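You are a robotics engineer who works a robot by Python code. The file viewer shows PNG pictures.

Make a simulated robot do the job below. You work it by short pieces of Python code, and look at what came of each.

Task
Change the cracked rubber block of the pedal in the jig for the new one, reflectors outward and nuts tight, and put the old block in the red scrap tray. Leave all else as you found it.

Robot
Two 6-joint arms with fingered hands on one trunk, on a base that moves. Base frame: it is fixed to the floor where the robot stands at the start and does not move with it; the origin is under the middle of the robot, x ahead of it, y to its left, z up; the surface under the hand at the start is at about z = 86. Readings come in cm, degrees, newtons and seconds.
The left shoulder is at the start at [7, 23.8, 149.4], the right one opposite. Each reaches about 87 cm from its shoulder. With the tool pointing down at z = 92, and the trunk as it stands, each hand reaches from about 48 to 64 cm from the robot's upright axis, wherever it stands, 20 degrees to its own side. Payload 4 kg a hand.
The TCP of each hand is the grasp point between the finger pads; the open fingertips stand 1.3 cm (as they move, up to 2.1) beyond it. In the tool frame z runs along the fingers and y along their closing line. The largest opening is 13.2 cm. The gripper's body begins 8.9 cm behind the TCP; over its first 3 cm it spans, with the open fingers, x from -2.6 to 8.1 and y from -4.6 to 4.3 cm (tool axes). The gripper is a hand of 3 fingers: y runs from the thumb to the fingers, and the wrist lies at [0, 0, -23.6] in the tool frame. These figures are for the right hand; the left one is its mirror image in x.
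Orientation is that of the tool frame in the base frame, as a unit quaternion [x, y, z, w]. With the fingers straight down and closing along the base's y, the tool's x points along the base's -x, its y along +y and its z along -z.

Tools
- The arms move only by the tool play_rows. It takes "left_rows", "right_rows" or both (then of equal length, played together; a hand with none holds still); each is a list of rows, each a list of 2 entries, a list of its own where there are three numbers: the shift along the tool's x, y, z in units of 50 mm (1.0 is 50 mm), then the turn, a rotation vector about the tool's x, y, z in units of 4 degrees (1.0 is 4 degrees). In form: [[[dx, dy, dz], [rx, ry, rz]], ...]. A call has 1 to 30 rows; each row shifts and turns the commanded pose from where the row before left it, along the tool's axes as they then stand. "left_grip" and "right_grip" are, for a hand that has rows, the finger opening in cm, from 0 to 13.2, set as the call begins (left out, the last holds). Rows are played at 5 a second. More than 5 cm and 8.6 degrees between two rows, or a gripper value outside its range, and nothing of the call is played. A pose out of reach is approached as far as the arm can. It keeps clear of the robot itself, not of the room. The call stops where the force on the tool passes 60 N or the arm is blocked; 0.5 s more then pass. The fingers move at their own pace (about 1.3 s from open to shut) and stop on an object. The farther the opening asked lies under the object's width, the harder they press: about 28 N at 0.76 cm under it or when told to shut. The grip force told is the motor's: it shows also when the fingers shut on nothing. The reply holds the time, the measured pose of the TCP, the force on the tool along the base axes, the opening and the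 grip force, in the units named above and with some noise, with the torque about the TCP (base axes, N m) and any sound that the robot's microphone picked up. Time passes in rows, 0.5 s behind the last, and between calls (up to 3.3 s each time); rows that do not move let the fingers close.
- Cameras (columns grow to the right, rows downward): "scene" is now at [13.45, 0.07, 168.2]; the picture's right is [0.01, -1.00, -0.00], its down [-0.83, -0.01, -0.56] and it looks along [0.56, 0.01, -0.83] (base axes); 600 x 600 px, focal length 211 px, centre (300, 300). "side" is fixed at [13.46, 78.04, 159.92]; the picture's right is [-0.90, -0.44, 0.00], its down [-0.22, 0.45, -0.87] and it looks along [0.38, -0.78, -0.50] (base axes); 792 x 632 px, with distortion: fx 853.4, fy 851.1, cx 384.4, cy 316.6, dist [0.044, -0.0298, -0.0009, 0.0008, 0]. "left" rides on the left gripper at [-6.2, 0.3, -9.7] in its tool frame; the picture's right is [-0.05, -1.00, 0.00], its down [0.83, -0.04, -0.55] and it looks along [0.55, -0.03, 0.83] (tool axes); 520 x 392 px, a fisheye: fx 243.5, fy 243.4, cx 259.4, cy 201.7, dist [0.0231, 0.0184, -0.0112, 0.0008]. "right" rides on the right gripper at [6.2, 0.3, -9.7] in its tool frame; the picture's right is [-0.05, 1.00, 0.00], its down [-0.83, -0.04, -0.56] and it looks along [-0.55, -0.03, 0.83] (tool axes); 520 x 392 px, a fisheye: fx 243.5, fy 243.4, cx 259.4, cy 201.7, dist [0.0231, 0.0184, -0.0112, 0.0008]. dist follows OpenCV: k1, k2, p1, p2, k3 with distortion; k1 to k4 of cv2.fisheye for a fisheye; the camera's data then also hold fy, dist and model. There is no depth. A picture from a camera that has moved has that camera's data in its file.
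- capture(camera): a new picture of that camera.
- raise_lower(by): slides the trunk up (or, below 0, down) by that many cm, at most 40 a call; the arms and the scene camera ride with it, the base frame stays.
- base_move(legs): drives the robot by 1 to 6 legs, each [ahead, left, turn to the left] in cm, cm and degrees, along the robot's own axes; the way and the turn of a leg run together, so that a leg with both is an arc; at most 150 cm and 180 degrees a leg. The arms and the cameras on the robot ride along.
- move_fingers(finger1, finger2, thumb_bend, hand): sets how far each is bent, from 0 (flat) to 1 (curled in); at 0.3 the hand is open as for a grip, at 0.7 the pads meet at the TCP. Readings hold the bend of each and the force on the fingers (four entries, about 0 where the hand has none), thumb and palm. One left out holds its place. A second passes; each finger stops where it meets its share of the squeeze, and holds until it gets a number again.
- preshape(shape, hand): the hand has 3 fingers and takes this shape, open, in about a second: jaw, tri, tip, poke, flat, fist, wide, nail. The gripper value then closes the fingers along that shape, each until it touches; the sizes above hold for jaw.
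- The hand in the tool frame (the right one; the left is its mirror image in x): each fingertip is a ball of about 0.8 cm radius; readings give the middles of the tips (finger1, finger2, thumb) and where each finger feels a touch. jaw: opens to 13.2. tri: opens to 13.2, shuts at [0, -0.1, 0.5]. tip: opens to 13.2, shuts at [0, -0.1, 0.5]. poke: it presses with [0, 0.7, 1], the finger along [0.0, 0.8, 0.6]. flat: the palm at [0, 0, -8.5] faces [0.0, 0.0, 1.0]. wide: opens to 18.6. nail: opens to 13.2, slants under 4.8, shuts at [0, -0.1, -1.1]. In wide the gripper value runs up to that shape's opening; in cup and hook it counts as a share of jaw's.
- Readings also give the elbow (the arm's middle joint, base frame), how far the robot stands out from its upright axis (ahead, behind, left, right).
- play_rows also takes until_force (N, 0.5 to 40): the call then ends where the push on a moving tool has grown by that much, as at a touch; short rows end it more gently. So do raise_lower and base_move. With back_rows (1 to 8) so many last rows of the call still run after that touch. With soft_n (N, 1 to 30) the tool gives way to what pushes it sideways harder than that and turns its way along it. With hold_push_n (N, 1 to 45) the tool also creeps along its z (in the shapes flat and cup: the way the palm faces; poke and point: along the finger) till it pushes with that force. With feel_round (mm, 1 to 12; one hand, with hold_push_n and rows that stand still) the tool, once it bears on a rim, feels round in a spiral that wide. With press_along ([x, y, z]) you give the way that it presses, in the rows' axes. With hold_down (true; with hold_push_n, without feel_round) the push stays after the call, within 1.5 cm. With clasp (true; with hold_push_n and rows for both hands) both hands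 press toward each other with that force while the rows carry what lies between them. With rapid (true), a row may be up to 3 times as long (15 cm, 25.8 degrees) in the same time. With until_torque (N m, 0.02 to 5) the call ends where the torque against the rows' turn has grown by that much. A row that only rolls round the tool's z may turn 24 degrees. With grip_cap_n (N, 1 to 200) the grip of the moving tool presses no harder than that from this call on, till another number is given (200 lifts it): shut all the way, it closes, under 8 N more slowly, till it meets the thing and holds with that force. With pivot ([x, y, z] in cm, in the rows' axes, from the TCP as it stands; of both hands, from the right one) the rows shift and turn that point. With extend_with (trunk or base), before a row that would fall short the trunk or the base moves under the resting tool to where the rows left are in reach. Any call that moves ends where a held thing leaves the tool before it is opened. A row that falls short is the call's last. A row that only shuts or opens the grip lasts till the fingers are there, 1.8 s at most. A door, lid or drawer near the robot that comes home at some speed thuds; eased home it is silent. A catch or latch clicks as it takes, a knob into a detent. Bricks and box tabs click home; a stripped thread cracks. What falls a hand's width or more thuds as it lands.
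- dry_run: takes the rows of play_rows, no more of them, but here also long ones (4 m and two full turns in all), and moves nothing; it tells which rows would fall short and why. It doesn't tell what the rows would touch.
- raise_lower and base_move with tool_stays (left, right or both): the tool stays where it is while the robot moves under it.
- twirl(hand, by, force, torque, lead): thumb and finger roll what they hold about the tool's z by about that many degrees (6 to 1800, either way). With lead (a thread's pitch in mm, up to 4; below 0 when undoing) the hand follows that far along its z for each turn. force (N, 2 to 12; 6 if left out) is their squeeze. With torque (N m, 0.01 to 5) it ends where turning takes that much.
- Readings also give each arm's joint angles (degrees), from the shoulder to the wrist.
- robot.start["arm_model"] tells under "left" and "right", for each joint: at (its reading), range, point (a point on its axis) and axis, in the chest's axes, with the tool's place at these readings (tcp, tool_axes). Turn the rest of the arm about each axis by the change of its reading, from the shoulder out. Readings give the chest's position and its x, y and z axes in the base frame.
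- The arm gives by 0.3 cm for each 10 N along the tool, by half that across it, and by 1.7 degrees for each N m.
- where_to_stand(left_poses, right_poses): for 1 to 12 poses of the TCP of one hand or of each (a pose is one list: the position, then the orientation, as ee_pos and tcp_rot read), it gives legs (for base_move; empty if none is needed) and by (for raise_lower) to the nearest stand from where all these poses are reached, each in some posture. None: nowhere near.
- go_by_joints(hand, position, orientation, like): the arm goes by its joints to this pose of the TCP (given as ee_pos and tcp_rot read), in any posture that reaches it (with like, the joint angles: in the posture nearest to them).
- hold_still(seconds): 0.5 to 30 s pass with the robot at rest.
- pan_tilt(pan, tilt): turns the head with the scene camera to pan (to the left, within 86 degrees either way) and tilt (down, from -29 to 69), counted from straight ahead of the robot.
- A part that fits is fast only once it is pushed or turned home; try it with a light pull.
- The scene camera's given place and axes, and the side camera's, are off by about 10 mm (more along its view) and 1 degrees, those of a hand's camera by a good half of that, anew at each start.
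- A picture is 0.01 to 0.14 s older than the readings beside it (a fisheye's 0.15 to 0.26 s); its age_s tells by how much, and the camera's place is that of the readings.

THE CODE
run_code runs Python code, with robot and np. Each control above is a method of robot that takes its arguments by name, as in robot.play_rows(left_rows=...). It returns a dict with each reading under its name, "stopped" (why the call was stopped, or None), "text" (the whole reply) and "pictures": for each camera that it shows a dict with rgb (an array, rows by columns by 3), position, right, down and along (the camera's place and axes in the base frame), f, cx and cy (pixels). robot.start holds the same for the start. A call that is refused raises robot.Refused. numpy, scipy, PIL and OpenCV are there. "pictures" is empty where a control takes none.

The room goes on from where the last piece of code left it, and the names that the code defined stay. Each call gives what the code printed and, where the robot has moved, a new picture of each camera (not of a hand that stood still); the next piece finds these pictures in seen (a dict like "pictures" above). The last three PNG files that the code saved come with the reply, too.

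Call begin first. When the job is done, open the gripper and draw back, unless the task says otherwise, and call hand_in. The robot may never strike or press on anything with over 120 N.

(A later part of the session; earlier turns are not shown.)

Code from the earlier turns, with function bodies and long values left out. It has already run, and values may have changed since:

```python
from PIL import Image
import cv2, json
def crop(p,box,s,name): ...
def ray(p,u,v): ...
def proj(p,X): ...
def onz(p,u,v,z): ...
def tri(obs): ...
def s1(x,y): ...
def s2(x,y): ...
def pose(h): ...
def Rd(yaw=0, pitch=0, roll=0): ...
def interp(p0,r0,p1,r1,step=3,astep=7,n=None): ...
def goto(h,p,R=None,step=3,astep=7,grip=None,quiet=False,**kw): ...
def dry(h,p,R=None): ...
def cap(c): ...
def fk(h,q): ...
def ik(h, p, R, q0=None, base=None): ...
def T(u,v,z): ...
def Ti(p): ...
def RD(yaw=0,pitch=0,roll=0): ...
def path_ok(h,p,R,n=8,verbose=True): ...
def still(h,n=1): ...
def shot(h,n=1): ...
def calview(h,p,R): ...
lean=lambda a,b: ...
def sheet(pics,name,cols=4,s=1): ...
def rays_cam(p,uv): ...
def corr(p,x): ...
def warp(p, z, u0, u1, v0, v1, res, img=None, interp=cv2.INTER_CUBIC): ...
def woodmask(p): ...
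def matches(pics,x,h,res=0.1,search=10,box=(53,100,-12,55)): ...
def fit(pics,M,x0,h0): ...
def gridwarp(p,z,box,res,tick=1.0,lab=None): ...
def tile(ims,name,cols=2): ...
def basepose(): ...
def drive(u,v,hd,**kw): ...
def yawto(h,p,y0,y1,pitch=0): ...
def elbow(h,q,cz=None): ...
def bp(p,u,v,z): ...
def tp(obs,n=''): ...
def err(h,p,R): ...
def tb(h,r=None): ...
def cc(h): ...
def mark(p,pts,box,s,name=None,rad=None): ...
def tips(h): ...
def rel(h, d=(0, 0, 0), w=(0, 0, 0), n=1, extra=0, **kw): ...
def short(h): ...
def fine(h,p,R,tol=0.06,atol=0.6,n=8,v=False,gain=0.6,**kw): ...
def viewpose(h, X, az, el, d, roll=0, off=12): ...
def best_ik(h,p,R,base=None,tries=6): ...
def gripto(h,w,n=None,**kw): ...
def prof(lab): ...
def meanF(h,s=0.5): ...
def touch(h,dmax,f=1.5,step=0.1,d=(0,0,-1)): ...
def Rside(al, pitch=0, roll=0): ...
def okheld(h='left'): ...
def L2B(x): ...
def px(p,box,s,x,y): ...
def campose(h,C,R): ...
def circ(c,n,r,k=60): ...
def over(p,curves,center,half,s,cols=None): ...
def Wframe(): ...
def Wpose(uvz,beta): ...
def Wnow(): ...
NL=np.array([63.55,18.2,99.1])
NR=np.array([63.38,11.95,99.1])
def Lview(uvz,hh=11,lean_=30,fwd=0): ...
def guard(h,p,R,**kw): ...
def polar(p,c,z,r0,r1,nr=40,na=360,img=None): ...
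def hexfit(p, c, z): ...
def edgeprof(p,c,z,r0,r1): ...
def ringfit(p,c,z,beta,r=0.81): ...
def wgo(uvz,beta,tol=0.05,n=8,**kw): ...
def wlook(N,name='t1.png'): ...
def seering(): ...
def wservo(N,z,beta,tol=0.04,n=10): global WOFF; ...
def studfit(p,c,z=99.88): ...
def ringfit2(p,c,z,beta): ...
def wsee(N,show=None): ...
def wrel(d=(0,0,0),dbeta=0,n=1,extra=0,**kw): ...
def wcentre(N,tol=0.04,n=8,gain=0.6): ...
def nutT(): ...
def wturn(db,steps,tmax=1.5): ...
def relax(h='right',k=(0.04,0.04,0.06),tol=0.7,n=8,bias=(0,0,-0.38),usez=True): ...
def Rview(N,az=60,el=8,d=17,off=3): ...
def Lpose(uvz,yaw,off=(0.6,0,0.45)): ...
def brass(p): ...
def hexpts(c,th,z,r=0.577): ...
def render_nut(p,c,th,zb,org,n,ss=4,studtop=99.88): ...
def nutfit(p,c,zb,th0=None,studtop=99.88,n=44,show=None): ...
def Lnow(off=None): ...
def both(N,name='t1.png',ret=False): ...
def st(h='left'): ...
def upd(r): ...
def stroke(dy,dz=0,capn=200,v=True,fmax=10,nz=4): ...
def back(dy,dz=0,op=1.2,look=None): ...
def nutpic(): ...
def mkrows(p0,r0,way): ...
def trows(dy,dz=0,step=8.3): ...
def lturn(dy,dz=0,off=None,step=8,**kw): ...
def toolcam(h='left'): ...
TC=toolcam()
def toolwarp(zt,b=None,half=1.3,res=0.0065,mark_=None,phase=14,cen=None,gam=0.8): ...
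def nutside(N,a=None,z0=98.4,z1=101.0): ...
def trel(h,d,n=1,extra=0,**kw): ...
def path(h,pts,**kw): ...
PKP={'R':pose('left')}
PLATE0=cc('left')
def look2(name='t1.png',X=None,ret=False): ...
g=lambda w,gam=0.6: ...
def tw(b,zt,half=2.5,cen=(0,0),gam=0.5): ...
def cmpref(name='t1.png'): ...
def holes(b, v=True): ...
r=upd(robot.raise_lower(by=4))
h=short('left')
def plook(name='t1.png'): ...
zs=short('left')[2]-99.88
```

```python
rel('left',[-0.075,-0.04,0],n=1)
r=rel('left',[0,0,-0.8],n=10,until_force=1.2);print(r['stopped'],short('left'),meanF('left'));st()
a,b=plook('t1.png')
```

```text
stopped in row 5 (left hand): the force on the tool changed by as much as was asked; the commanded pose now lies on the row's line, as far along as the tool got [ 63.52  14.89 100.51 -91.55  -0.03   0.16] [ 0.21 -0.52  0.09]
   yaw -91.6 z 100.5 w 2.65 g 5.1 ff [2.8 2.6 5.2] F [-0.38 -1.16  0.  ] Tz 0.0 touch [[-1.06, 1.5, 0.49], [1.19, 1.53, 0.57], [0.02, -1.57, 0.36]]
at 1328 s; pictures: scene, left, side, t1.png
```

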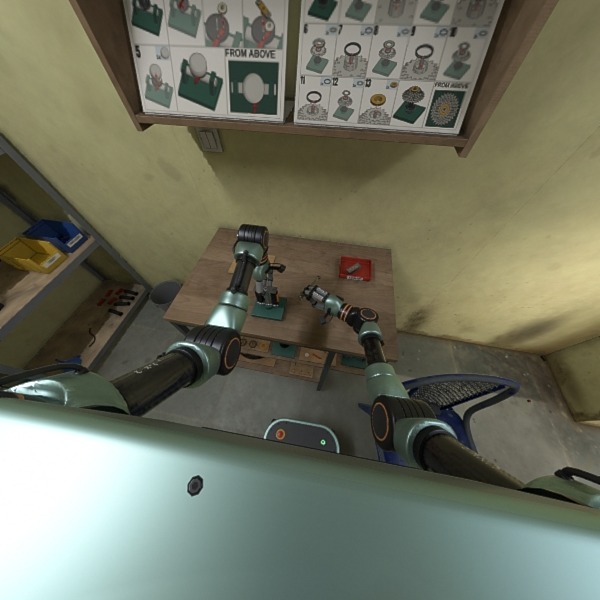

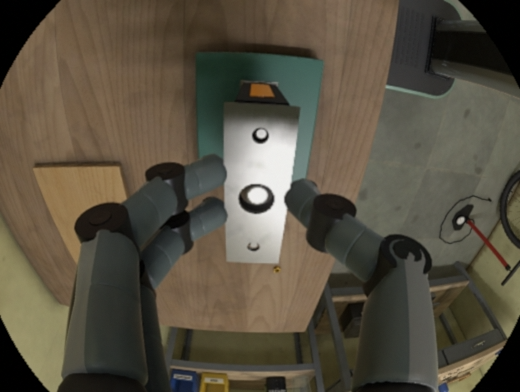

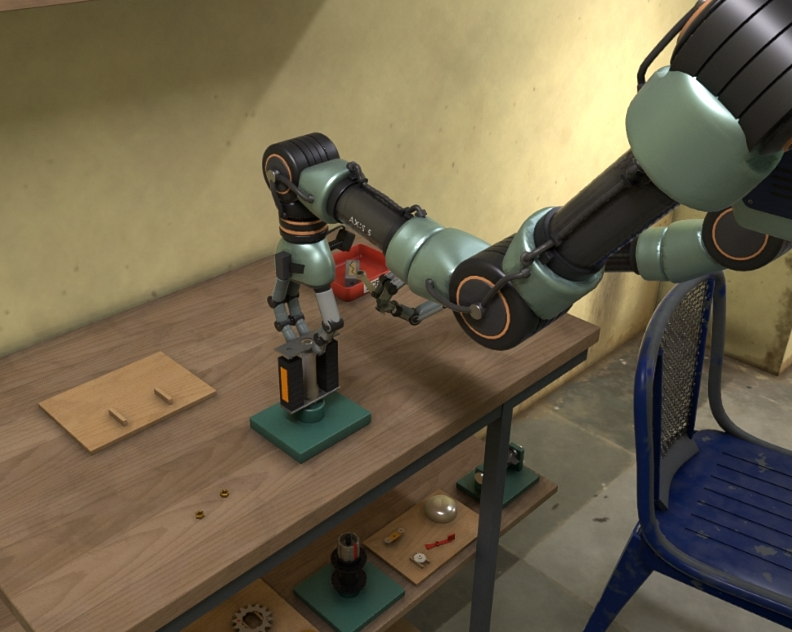

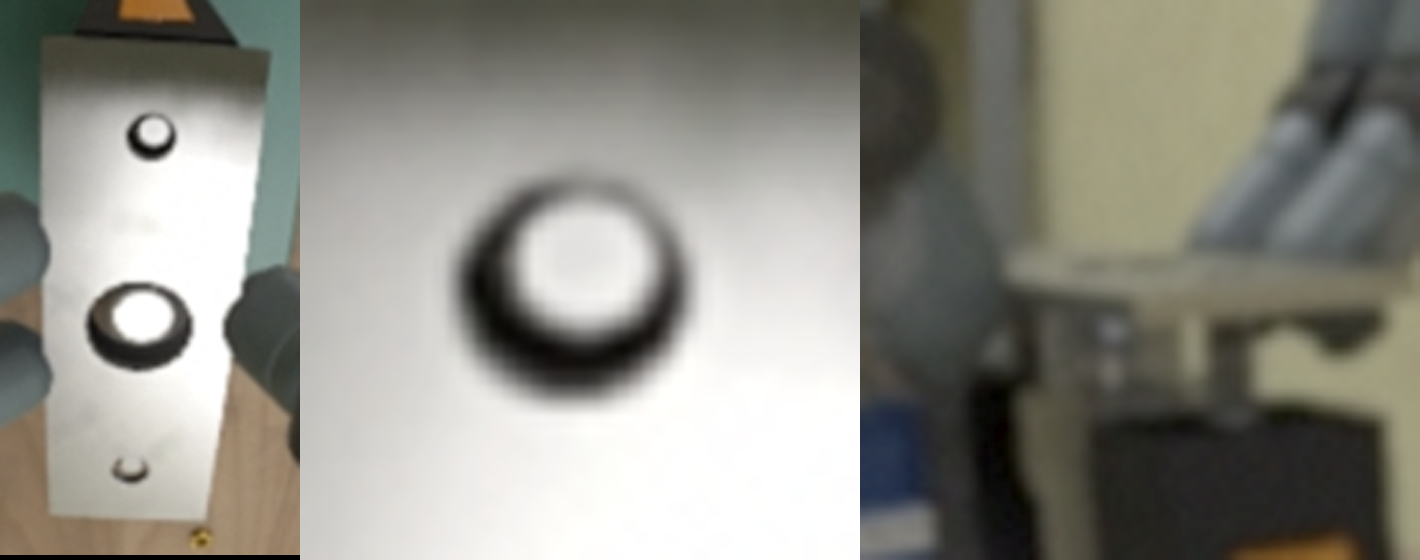

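```python
rel('left',[-0.04,-0.06,0],n=1)
for i in range(5):
    z=short('left')[2]
    if z<99.3:break
    r=rel('left',[0,0,-min(0.6,z-99.15)],n=6,until_force=1.5);F=meanF('left');print(r['stopped'] is not None,short('left'),F)
    if F[2]>0.8:break
    if np.linalg.norm(F[:2])>0.35: rel('left',np.r_[np.clip(F[:2]*0.08,-.08,.08),0],n=1)
st()
a,b=plook('t1.png')
```

```text
False [ 63.41  14.91  99.93 -91.55  -0.03   0.16] [-0.47 -0.24 -0.46]
False [ 63.45  14.9   99.42 -91.55  -0.03   0.16] [1.63 0.02 0.84]
   yaw -91.6 z 99.42 w 2.65 g 6.7 ff [3.5 2.9 4.6] F [1.74 0.11 1.7 ] Tz -0.03 touch [[-1.08, 1.55, 0.49], [1.24, 1.62, 0.55], [0.0, -1.41, 0.37]]
at 1333 s; pictures: scene, left, side, t1.png
```

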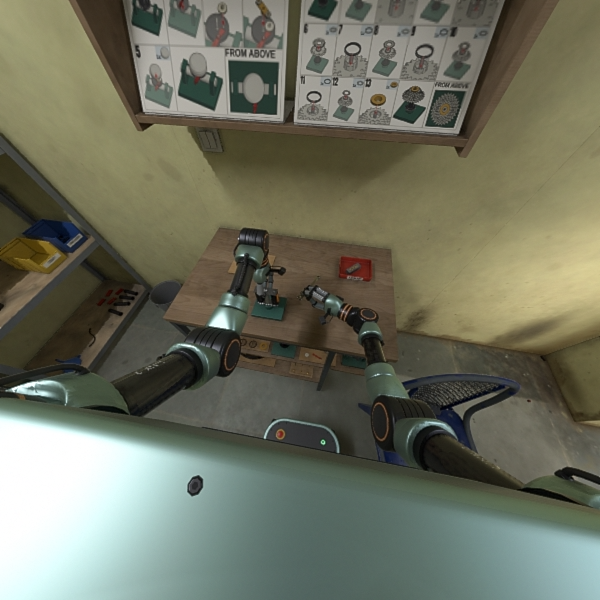

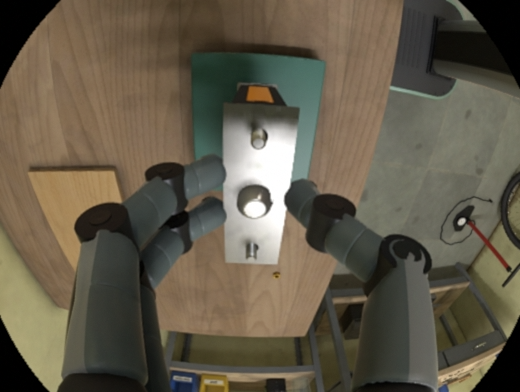

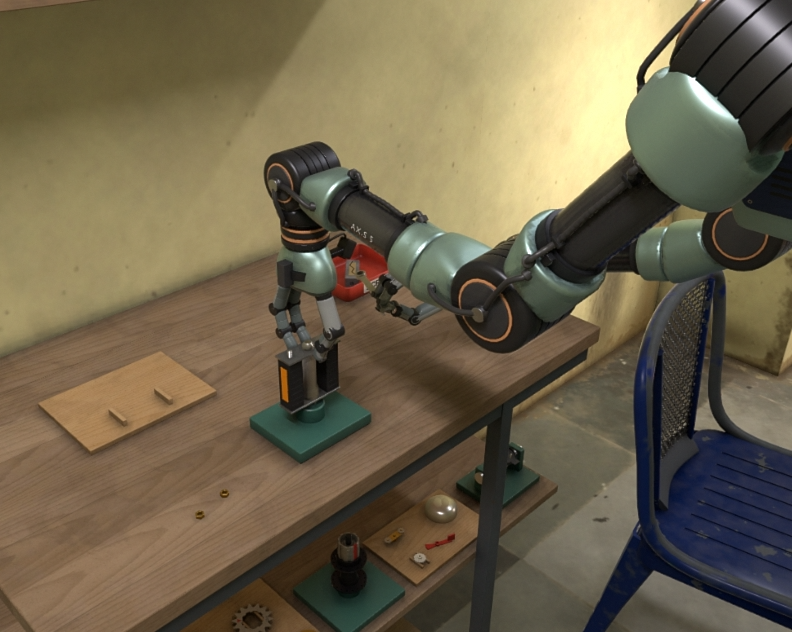

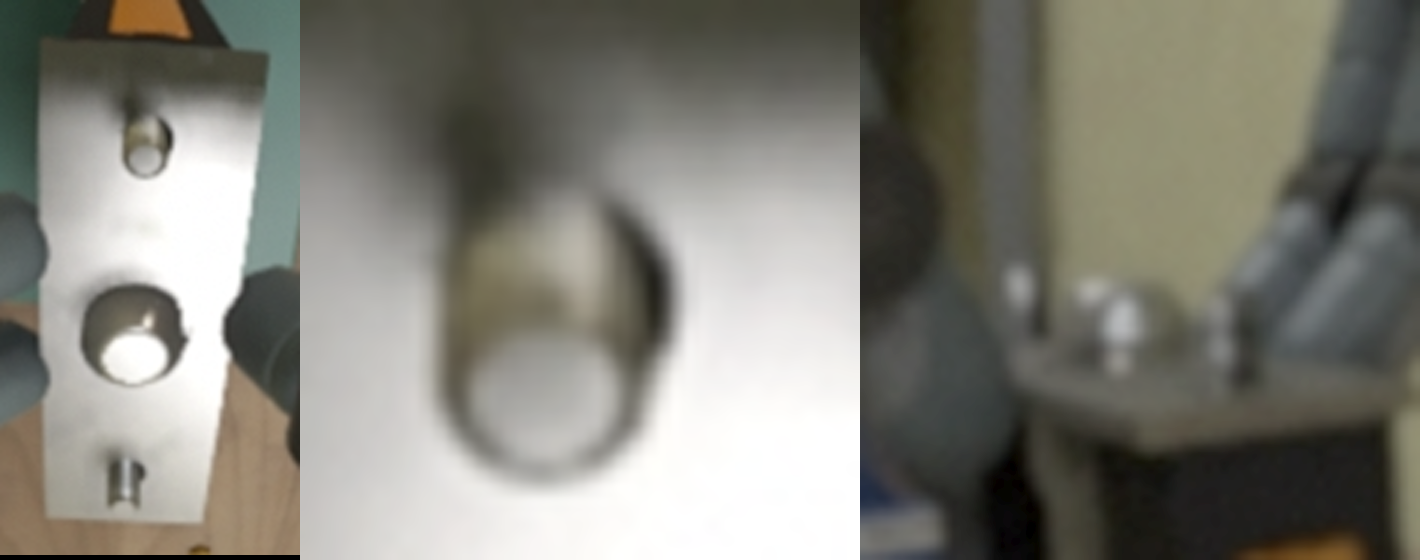

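```python
rel('left',[0.09,0,0],n=1);print(meanF('left'))
touch('left',0.4,1.5,0.08)
gripto('left',3.4,4);gripto('left',4.6,3,grip_cap_n=200);st()
rel('left',[0,0,5.0],n=5,until_force=3)
upd(robot.hold_still(seconds=.5))
b=cc('left');a=cc('right')
tile([gridwarp(b,98.88,(60.5,66.5,9,21),0.015),g(np.ascontiguousarray(np.rot90(over(a,[],T(63.5,14,98.5),50,8)))),nutside(NR,a),nutside(NL,a)],'t1.png',2)
```

```text
[ 0.4  -0.01  0.78]
touch [63.51 14.9  99.39] F [-0.19 -0.32  1.05] stopped in row 2 (left hand): the force on the tool changed by as much as was asked; the commanded pose now lies on the row's line, as far along as the tool got
   yaw -91.6 z 99.23 w 4.49 g 0.0 ff [0.  0.  0.1] F [-0.1  -0.35 -0.1 ] Tz 0.0 touch None
at 1341 s; pictures: scene, left, side, t1.png
```

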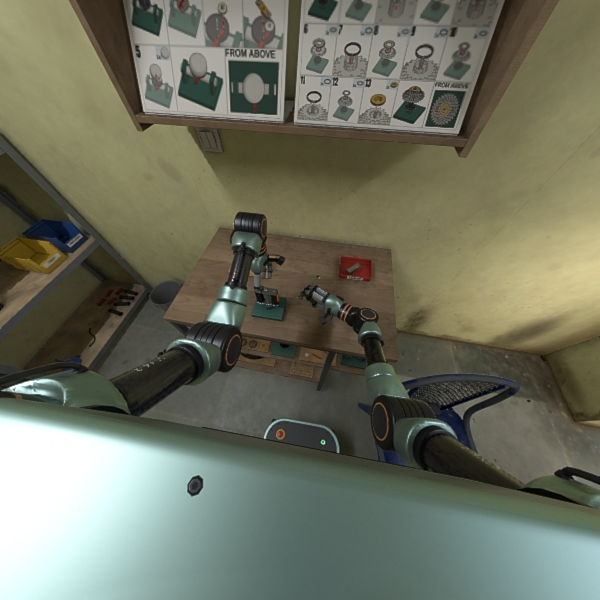

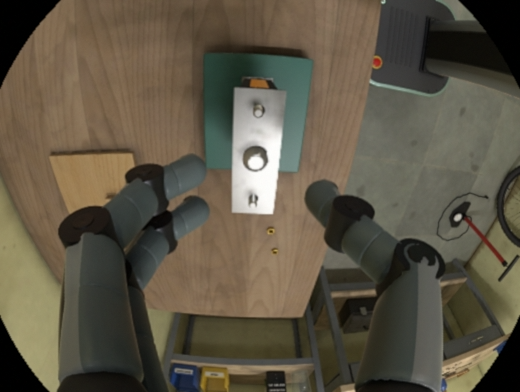

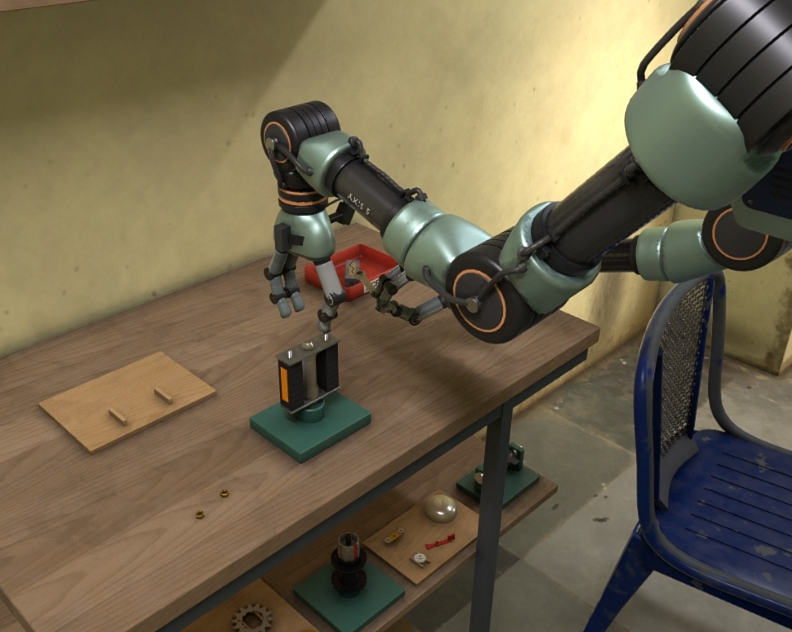

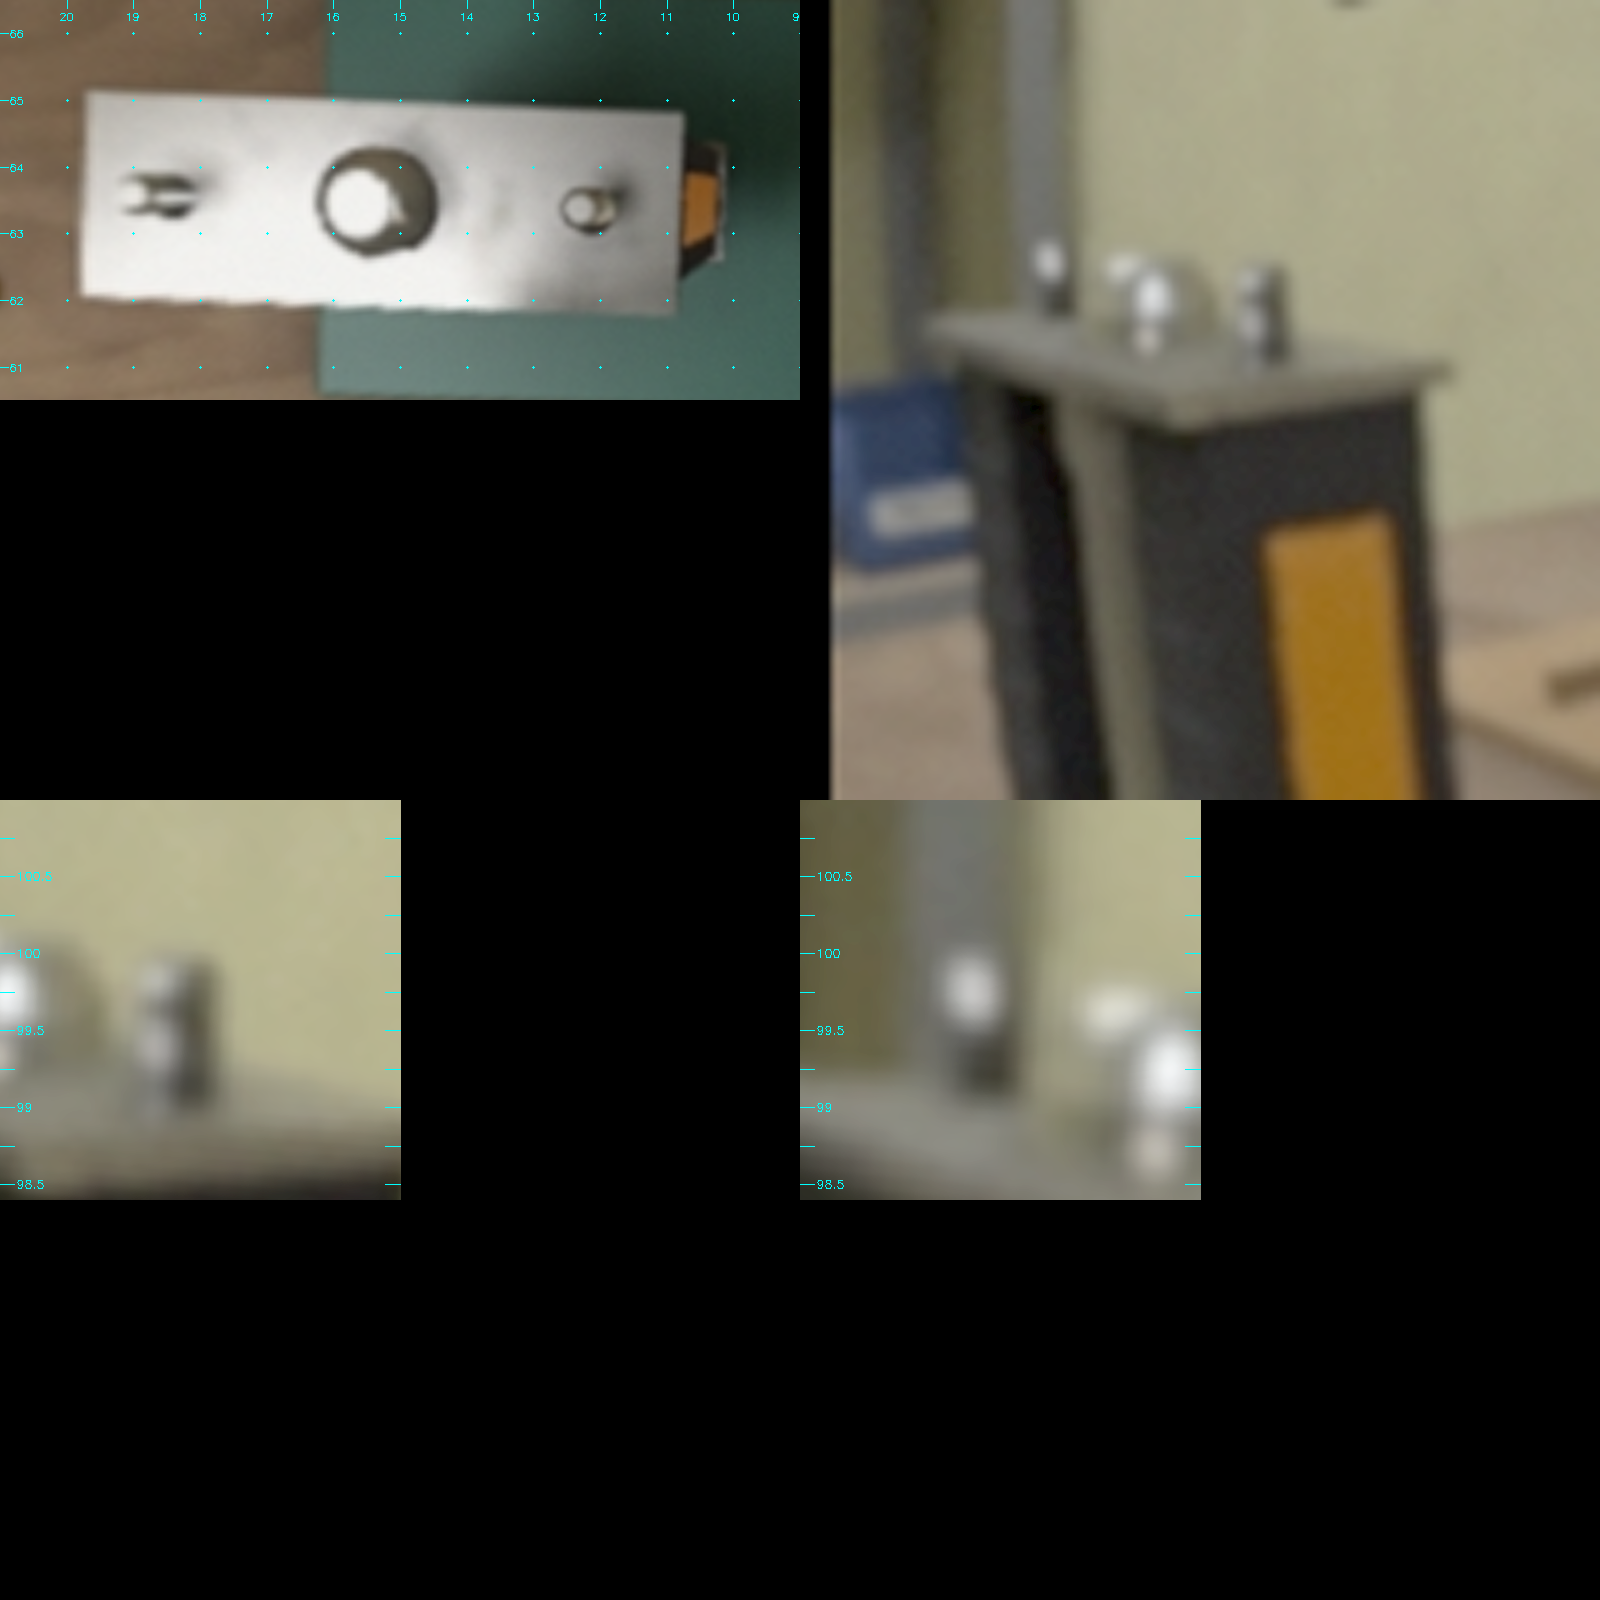

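```python
rel('left',[0,6,2],n=3)
rel('right',[0,-2.5,0],n=2)
drive(5.74,-3.2,0)
guard('right',*Rview(np.array(NR)+[0,0,0.4]),quiet=True)
upd(robot.preshape(shape='nail',hand='left'))
gripto('left',1.6,8,grip_cap_n=200)
pk,Rk=PKP['R'];print(Ti(pk),path_ok('left',pk,Rk))
path('left',[(T(61,31.5,100),Rk,3),(pk+[0,0,1.5],Rk,2.5)])
upd(robot.hold_still(seconds=.5));print(short('left'),short('right'),NR,NL)
b=cc('left');z=short('left')[2]
tile([toolwarp(z-86.4,b),mark(b,[],(215,160,295,240),5)],'t1.png',2)
```

```text
base [ 5.62 -2.95 -0.2 ] None chest [4.73, -4.21, 145.32]
ik [ 32.15  10.99   0.    42.52   9.73 -75.32   3.86] 0.0
[61.02 31.43 85.88] 1.580254294767761e-11
[ 60.97  31.56  87.26 -78.51  -0.16  -0.01] [ 64.91   2.84 100.35 -27.26  -0.51  82.  ] [63.43 11.93 99.1 ] [63.54 18.12 99.1 ]
at 1354 s; pictures: scene, right, left, side, t1.png
```

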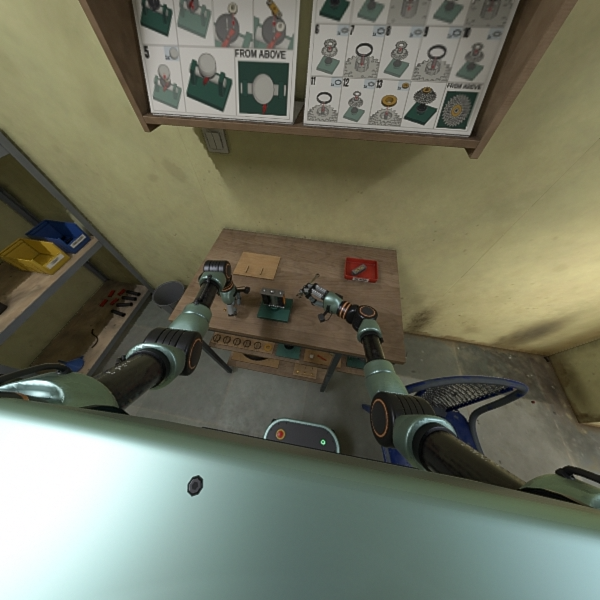

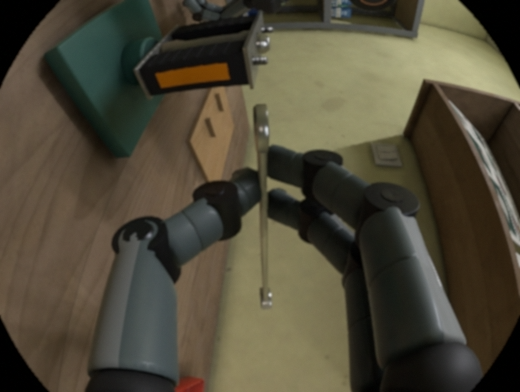

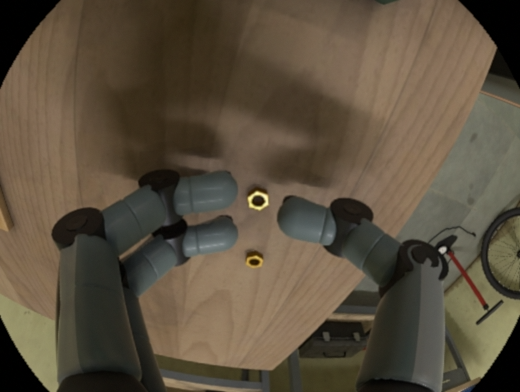

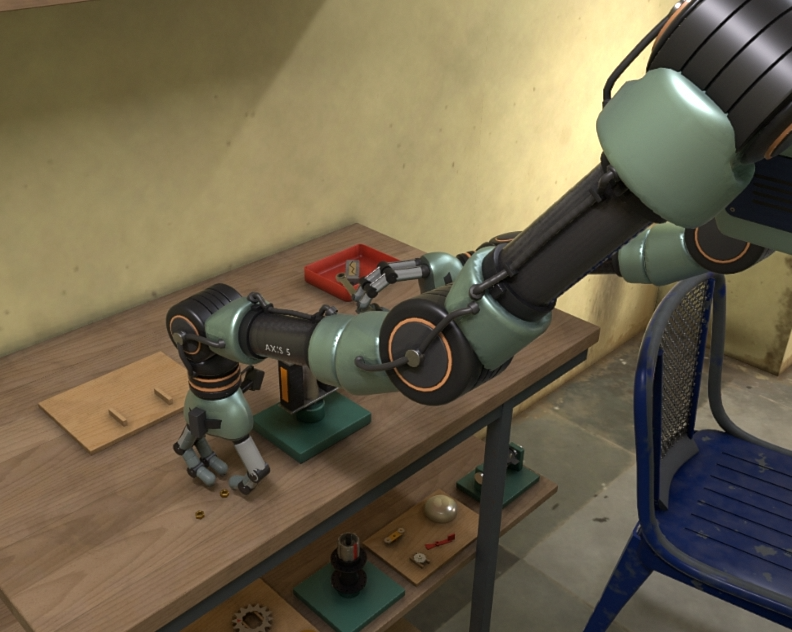

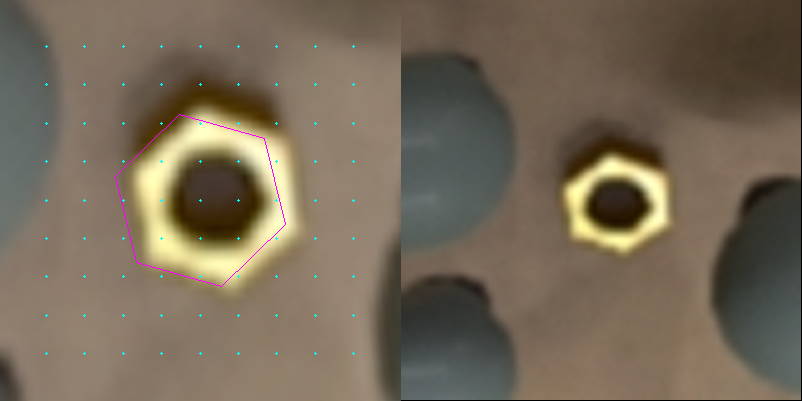

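```python
lturn(-4)
trel('left',[0,-0.10,0.8],n=3)
touch('left',1.0,1.3,0.1)
rel('left',[0,0,0.2],n=1);upd(robot.hold_still(seconds=.5));print(short('left'))
b0=cc('left');z=short('left')[2]
tile([toolwarp(z-86.42,b0),mark(b0,[],(215,180,295,260),5)],'t1.png',2)
```

```text
touch [60.86 31.61 85.77] F [0.14 0.26 1.11] stopped in row 10 (left hand): the force on the tool changed by as much as was asked; the commanded pose now lies on the row's line, as far along as the tool got
[ 60.86  31.63  85.99 -81.92   0.09  -0.07]
at 1360 s; pictures: scene, left, side, t1.png
```

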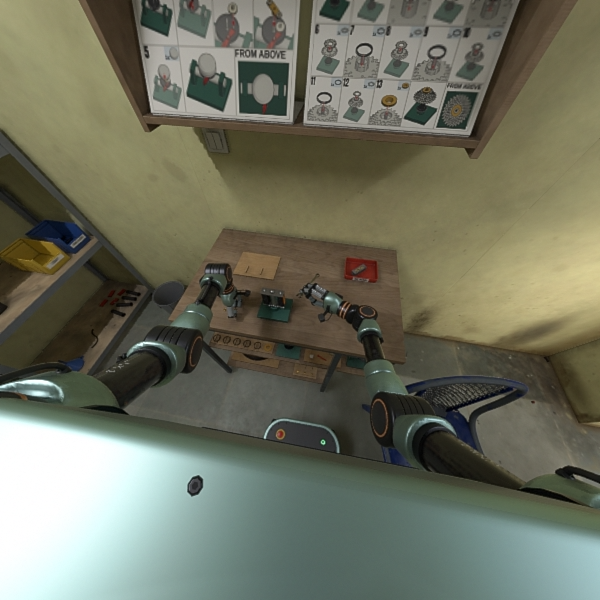

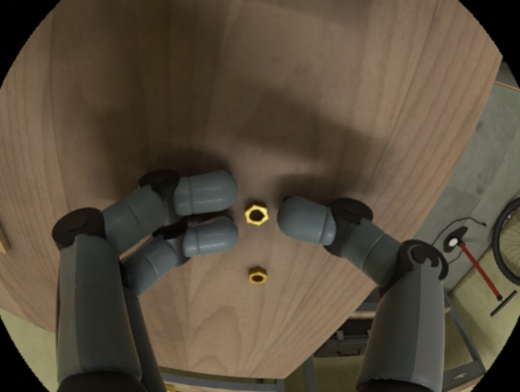

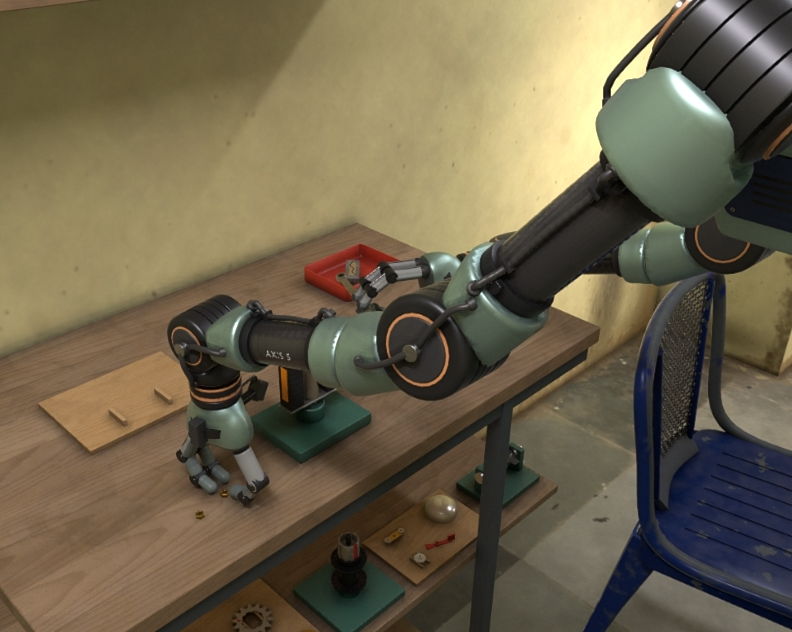

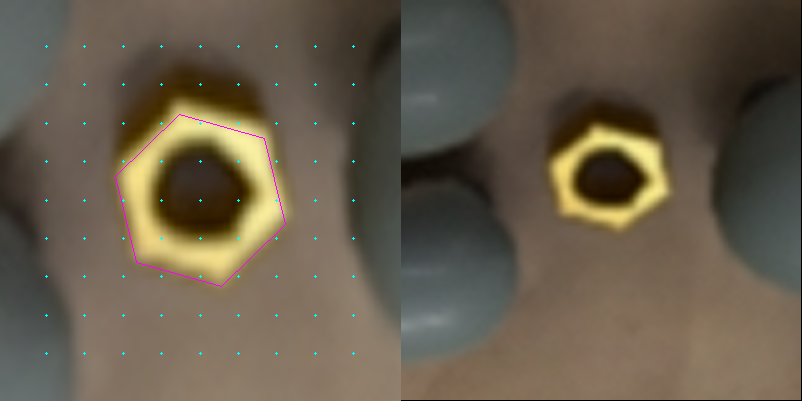

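```python
trel('left',[-0.03,0,0.03])
gripto('left',0.7,4,grip_cap_n=4);gripto('left',0,8,grip_cap_n=4);st()
b1=cc('left')
rel('left',[0,0,0.8],n=3);upd(robot.hold_still(seconds=2));st()
b2=cc('left')
tile([toolwarp(-0.5,b1),toolwarp(-0.5,b2),mark(b2,[],(215,180,295,260),5)],'t1.png',3)
```

```text
yaw -81.9 z 85.89 w 0.25 g 3.7 ff [0.1 3.1 3.1] F [0.73 0.01 0.7 ] Tz 0.02 touch [None, [0.61, 0.49, -0.35], [0.49, -0.51, -0.44]]
   yaw -81.9 z 86.81 w 0.25 g 4.0 ff [0.  3.1 3.1] F [-0.88  0.15 -0.6 ] Tz -0.01 touch [None, [0.71, 0.44, -0.36], [0.5, -0.5, -0.45]]
at 1368 s; pictures: scene, left, side, t1.png
```

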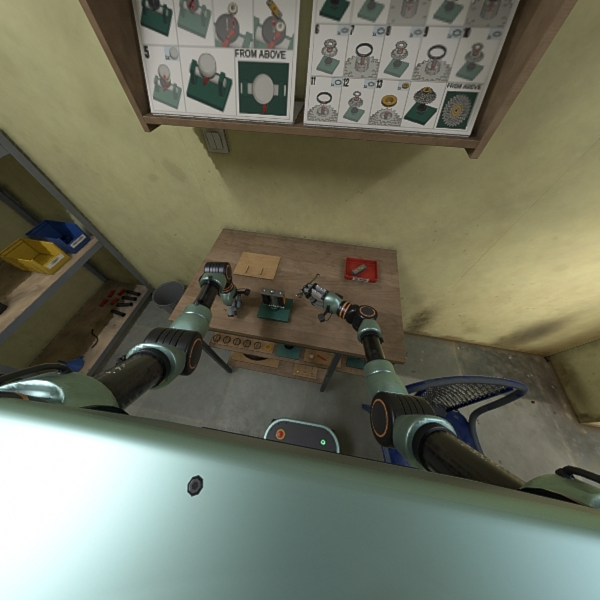

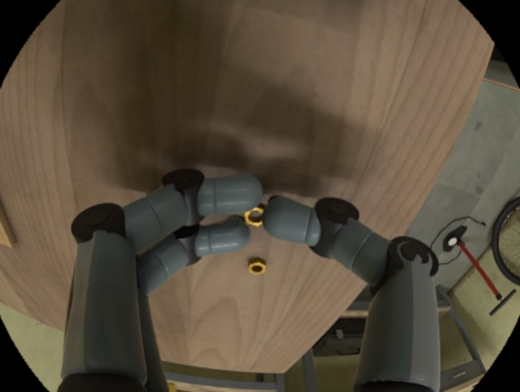

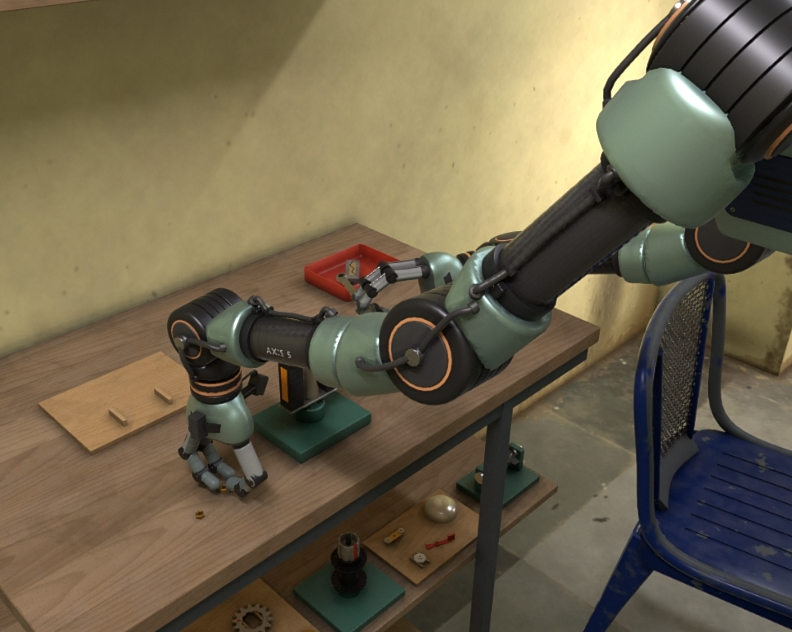

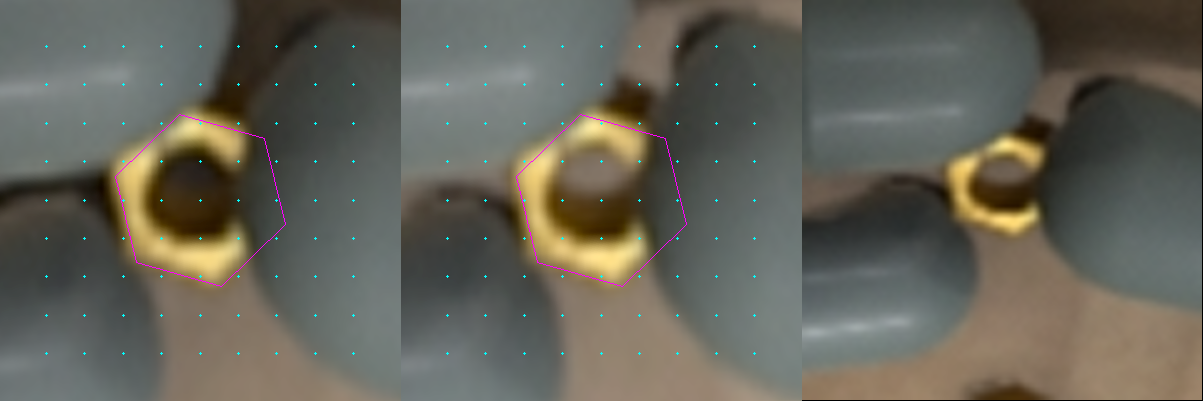

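```python
Rn=RD(-80);NO=np.array([0.6,-0.13,0])
def nutTCP(N,z,R):return T(N[0],N[1],z)-R.apply(NO)
r=path('left',[(T(61,31.5,93),Rn,2.5),(T(62,27,101.5),Rn,2.8),(nutTCP(NR,101.5,Rn),Rn,2.8),(nutTCP(NR,100.6,Rn),Rn,0.5)])
upd(robot.hold_still(seconds=.5));st();print(short('left'))
def nlook(N,name='t1.png',ztop=99.88):
    a=cc('right');b=cc('left');zs=short('left')[2]-ztop
    tile([toolwarp(-0.55,b),toolwarp(zs,b,phase=None),nutside(N,a,98.8,101.4)],name,3);return a,b
a,b=nlook(NR)
```

```text
yaw -80.1 z 100.55 w 0.09 g 3.6 ff [0.  2.7 2.8] F [-0.05  0.51  0.  ] Tz 0.01 touch [None, [0.73, 0.53, -0.27], [0.56, -0.46, -0.35]]
[ 63.46  11.12 100.55 -80.13   0.01  -0.16]
at 1371 s; pictures: scene, left, side, t1.png
```

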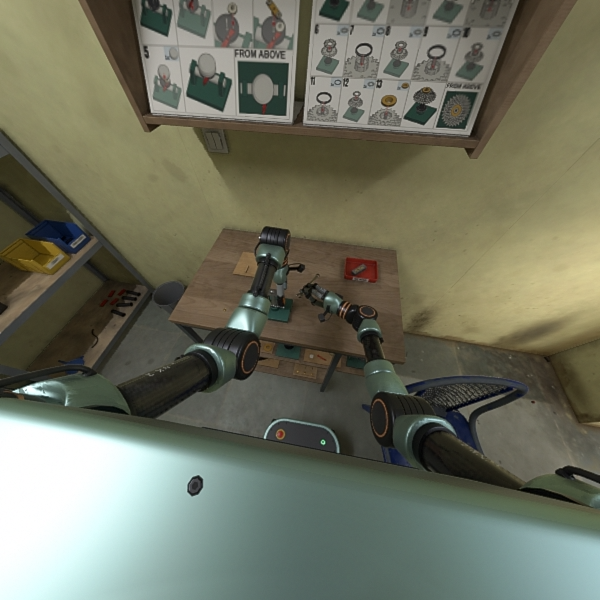

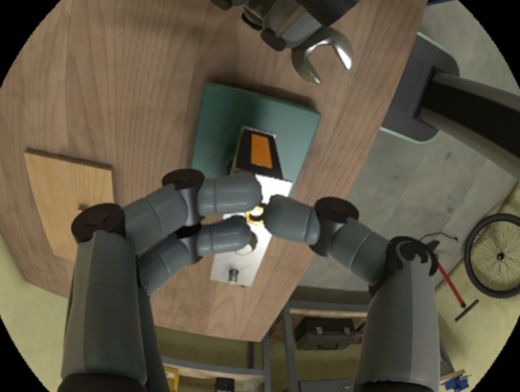

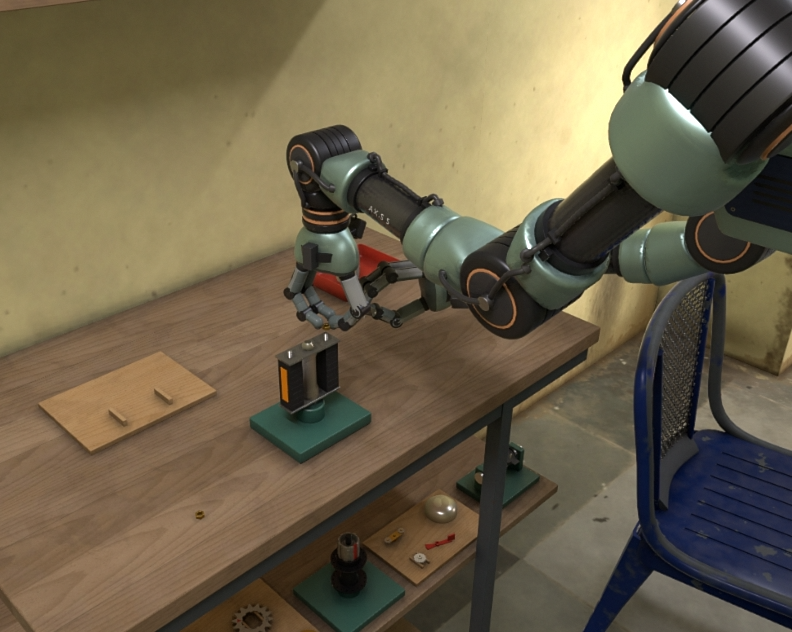

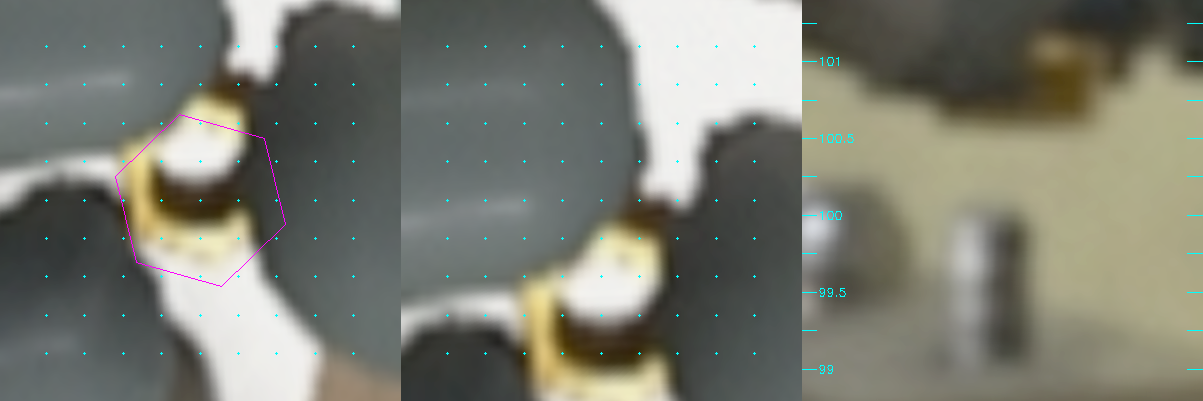

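```python
w=gridwarp(b,98.88,(60.5,66.5,9,21),0.0125)
p,R=pose('left');nn=Ti(p+R.apply([0.585,-0.14,0]));print(nn)
cv2.drawMarker(w,(int((21-nn[1])/0.0125),int((66.5-nn[0])/0.0125)),(255,0,255),cv2.MARKER_CROSS,15,1)
tile([w,gridwarp(b,99.88,(60.5,66.5,9,21),0.0125),gridwarp(PLATE0,98.88,(60.5,66.5,9,21),0.0125),gridwarp(PLATE0,99.88,(60.5,66.5,9,21),0.0125)],'t1.png',2)
```

```text
[ 63.22  11.67 100.55]
at 1371 s; pictures: t1.png
```

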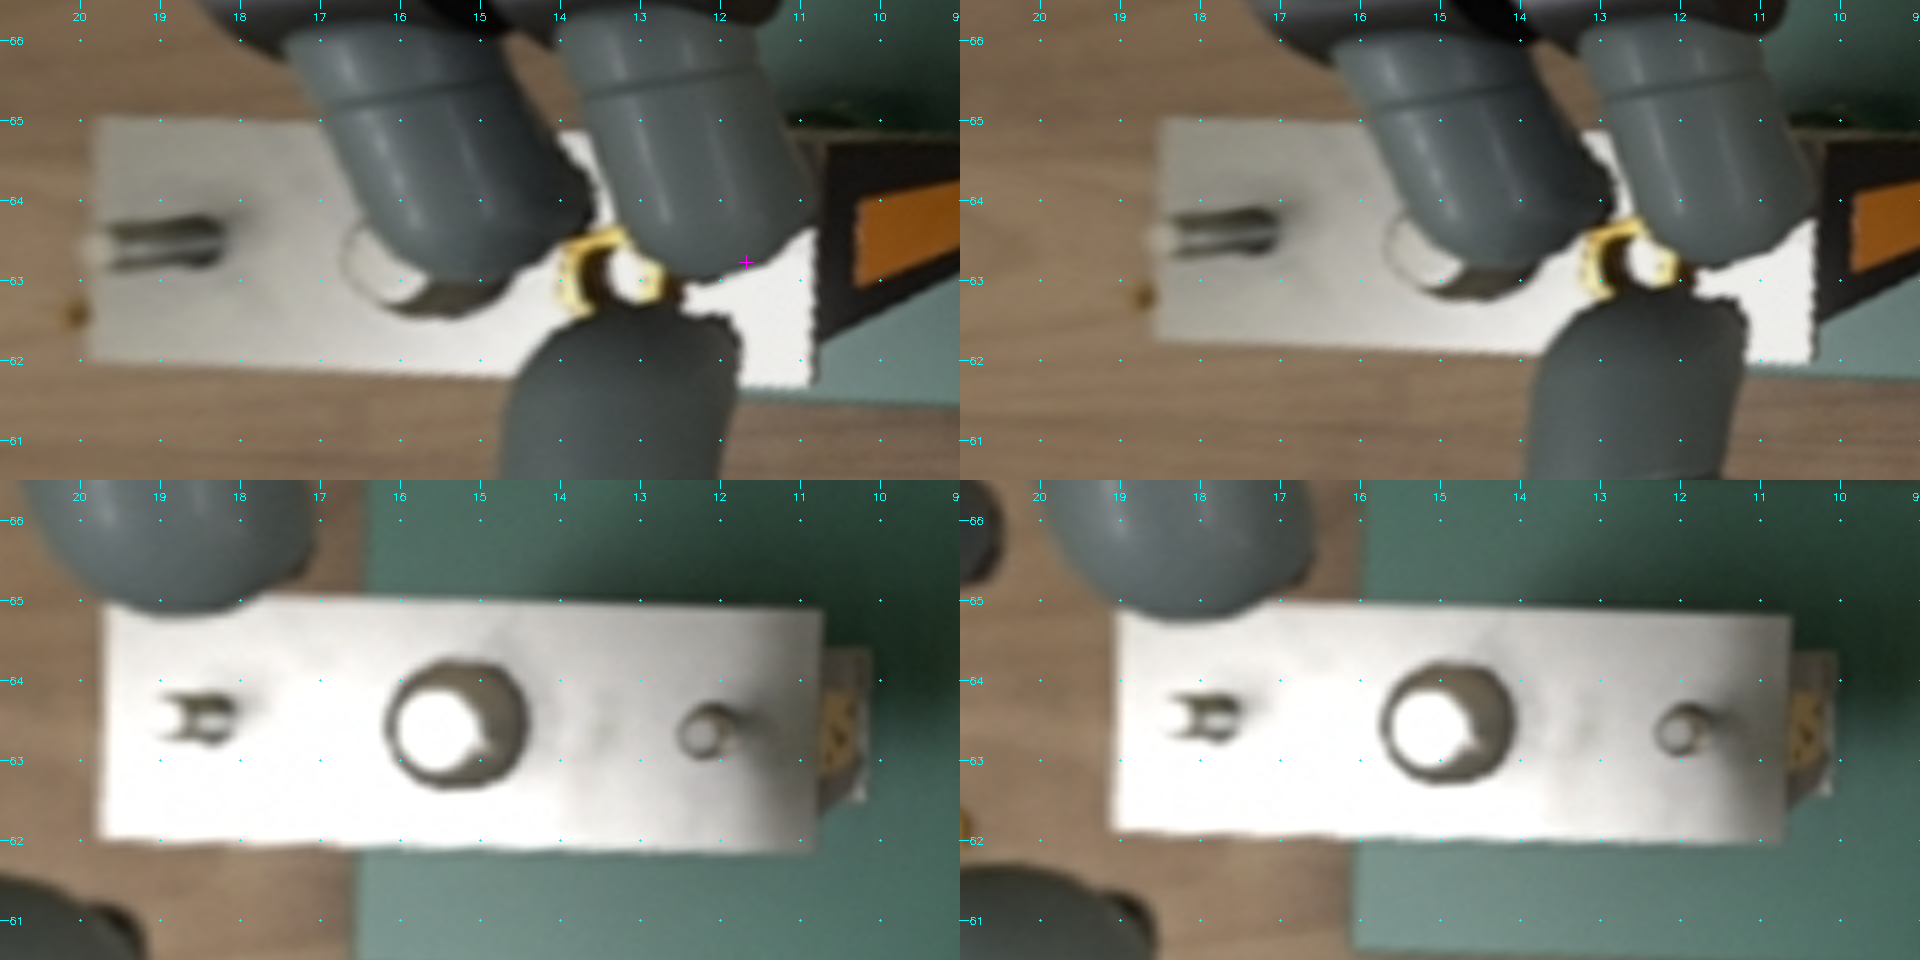

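```python
rel('left',[0.05,0.48,-0.15],n=1)
r=rel('left',[0,0,-0.4],n=3,until_force=1.2);print(r['stopped'])
st();print(short('left'))
a,b=nlook(NR,ztop=100.0)
```

```text
None
   yaw -80.1 z 100.15 w 0.09 g 3.9 ff [0.  2.6 2.6] F [-0.15  0.48 -0.4 ] Tz -0.01 touch [None, [0.75, 0.49, -0.15], [0.5, -0.5, -0.28]]
[ 63.52  11.68 100.15 -80.13   0.01  -0.16]
at 1373 s; pictures: scene, left, side, t1.png
```

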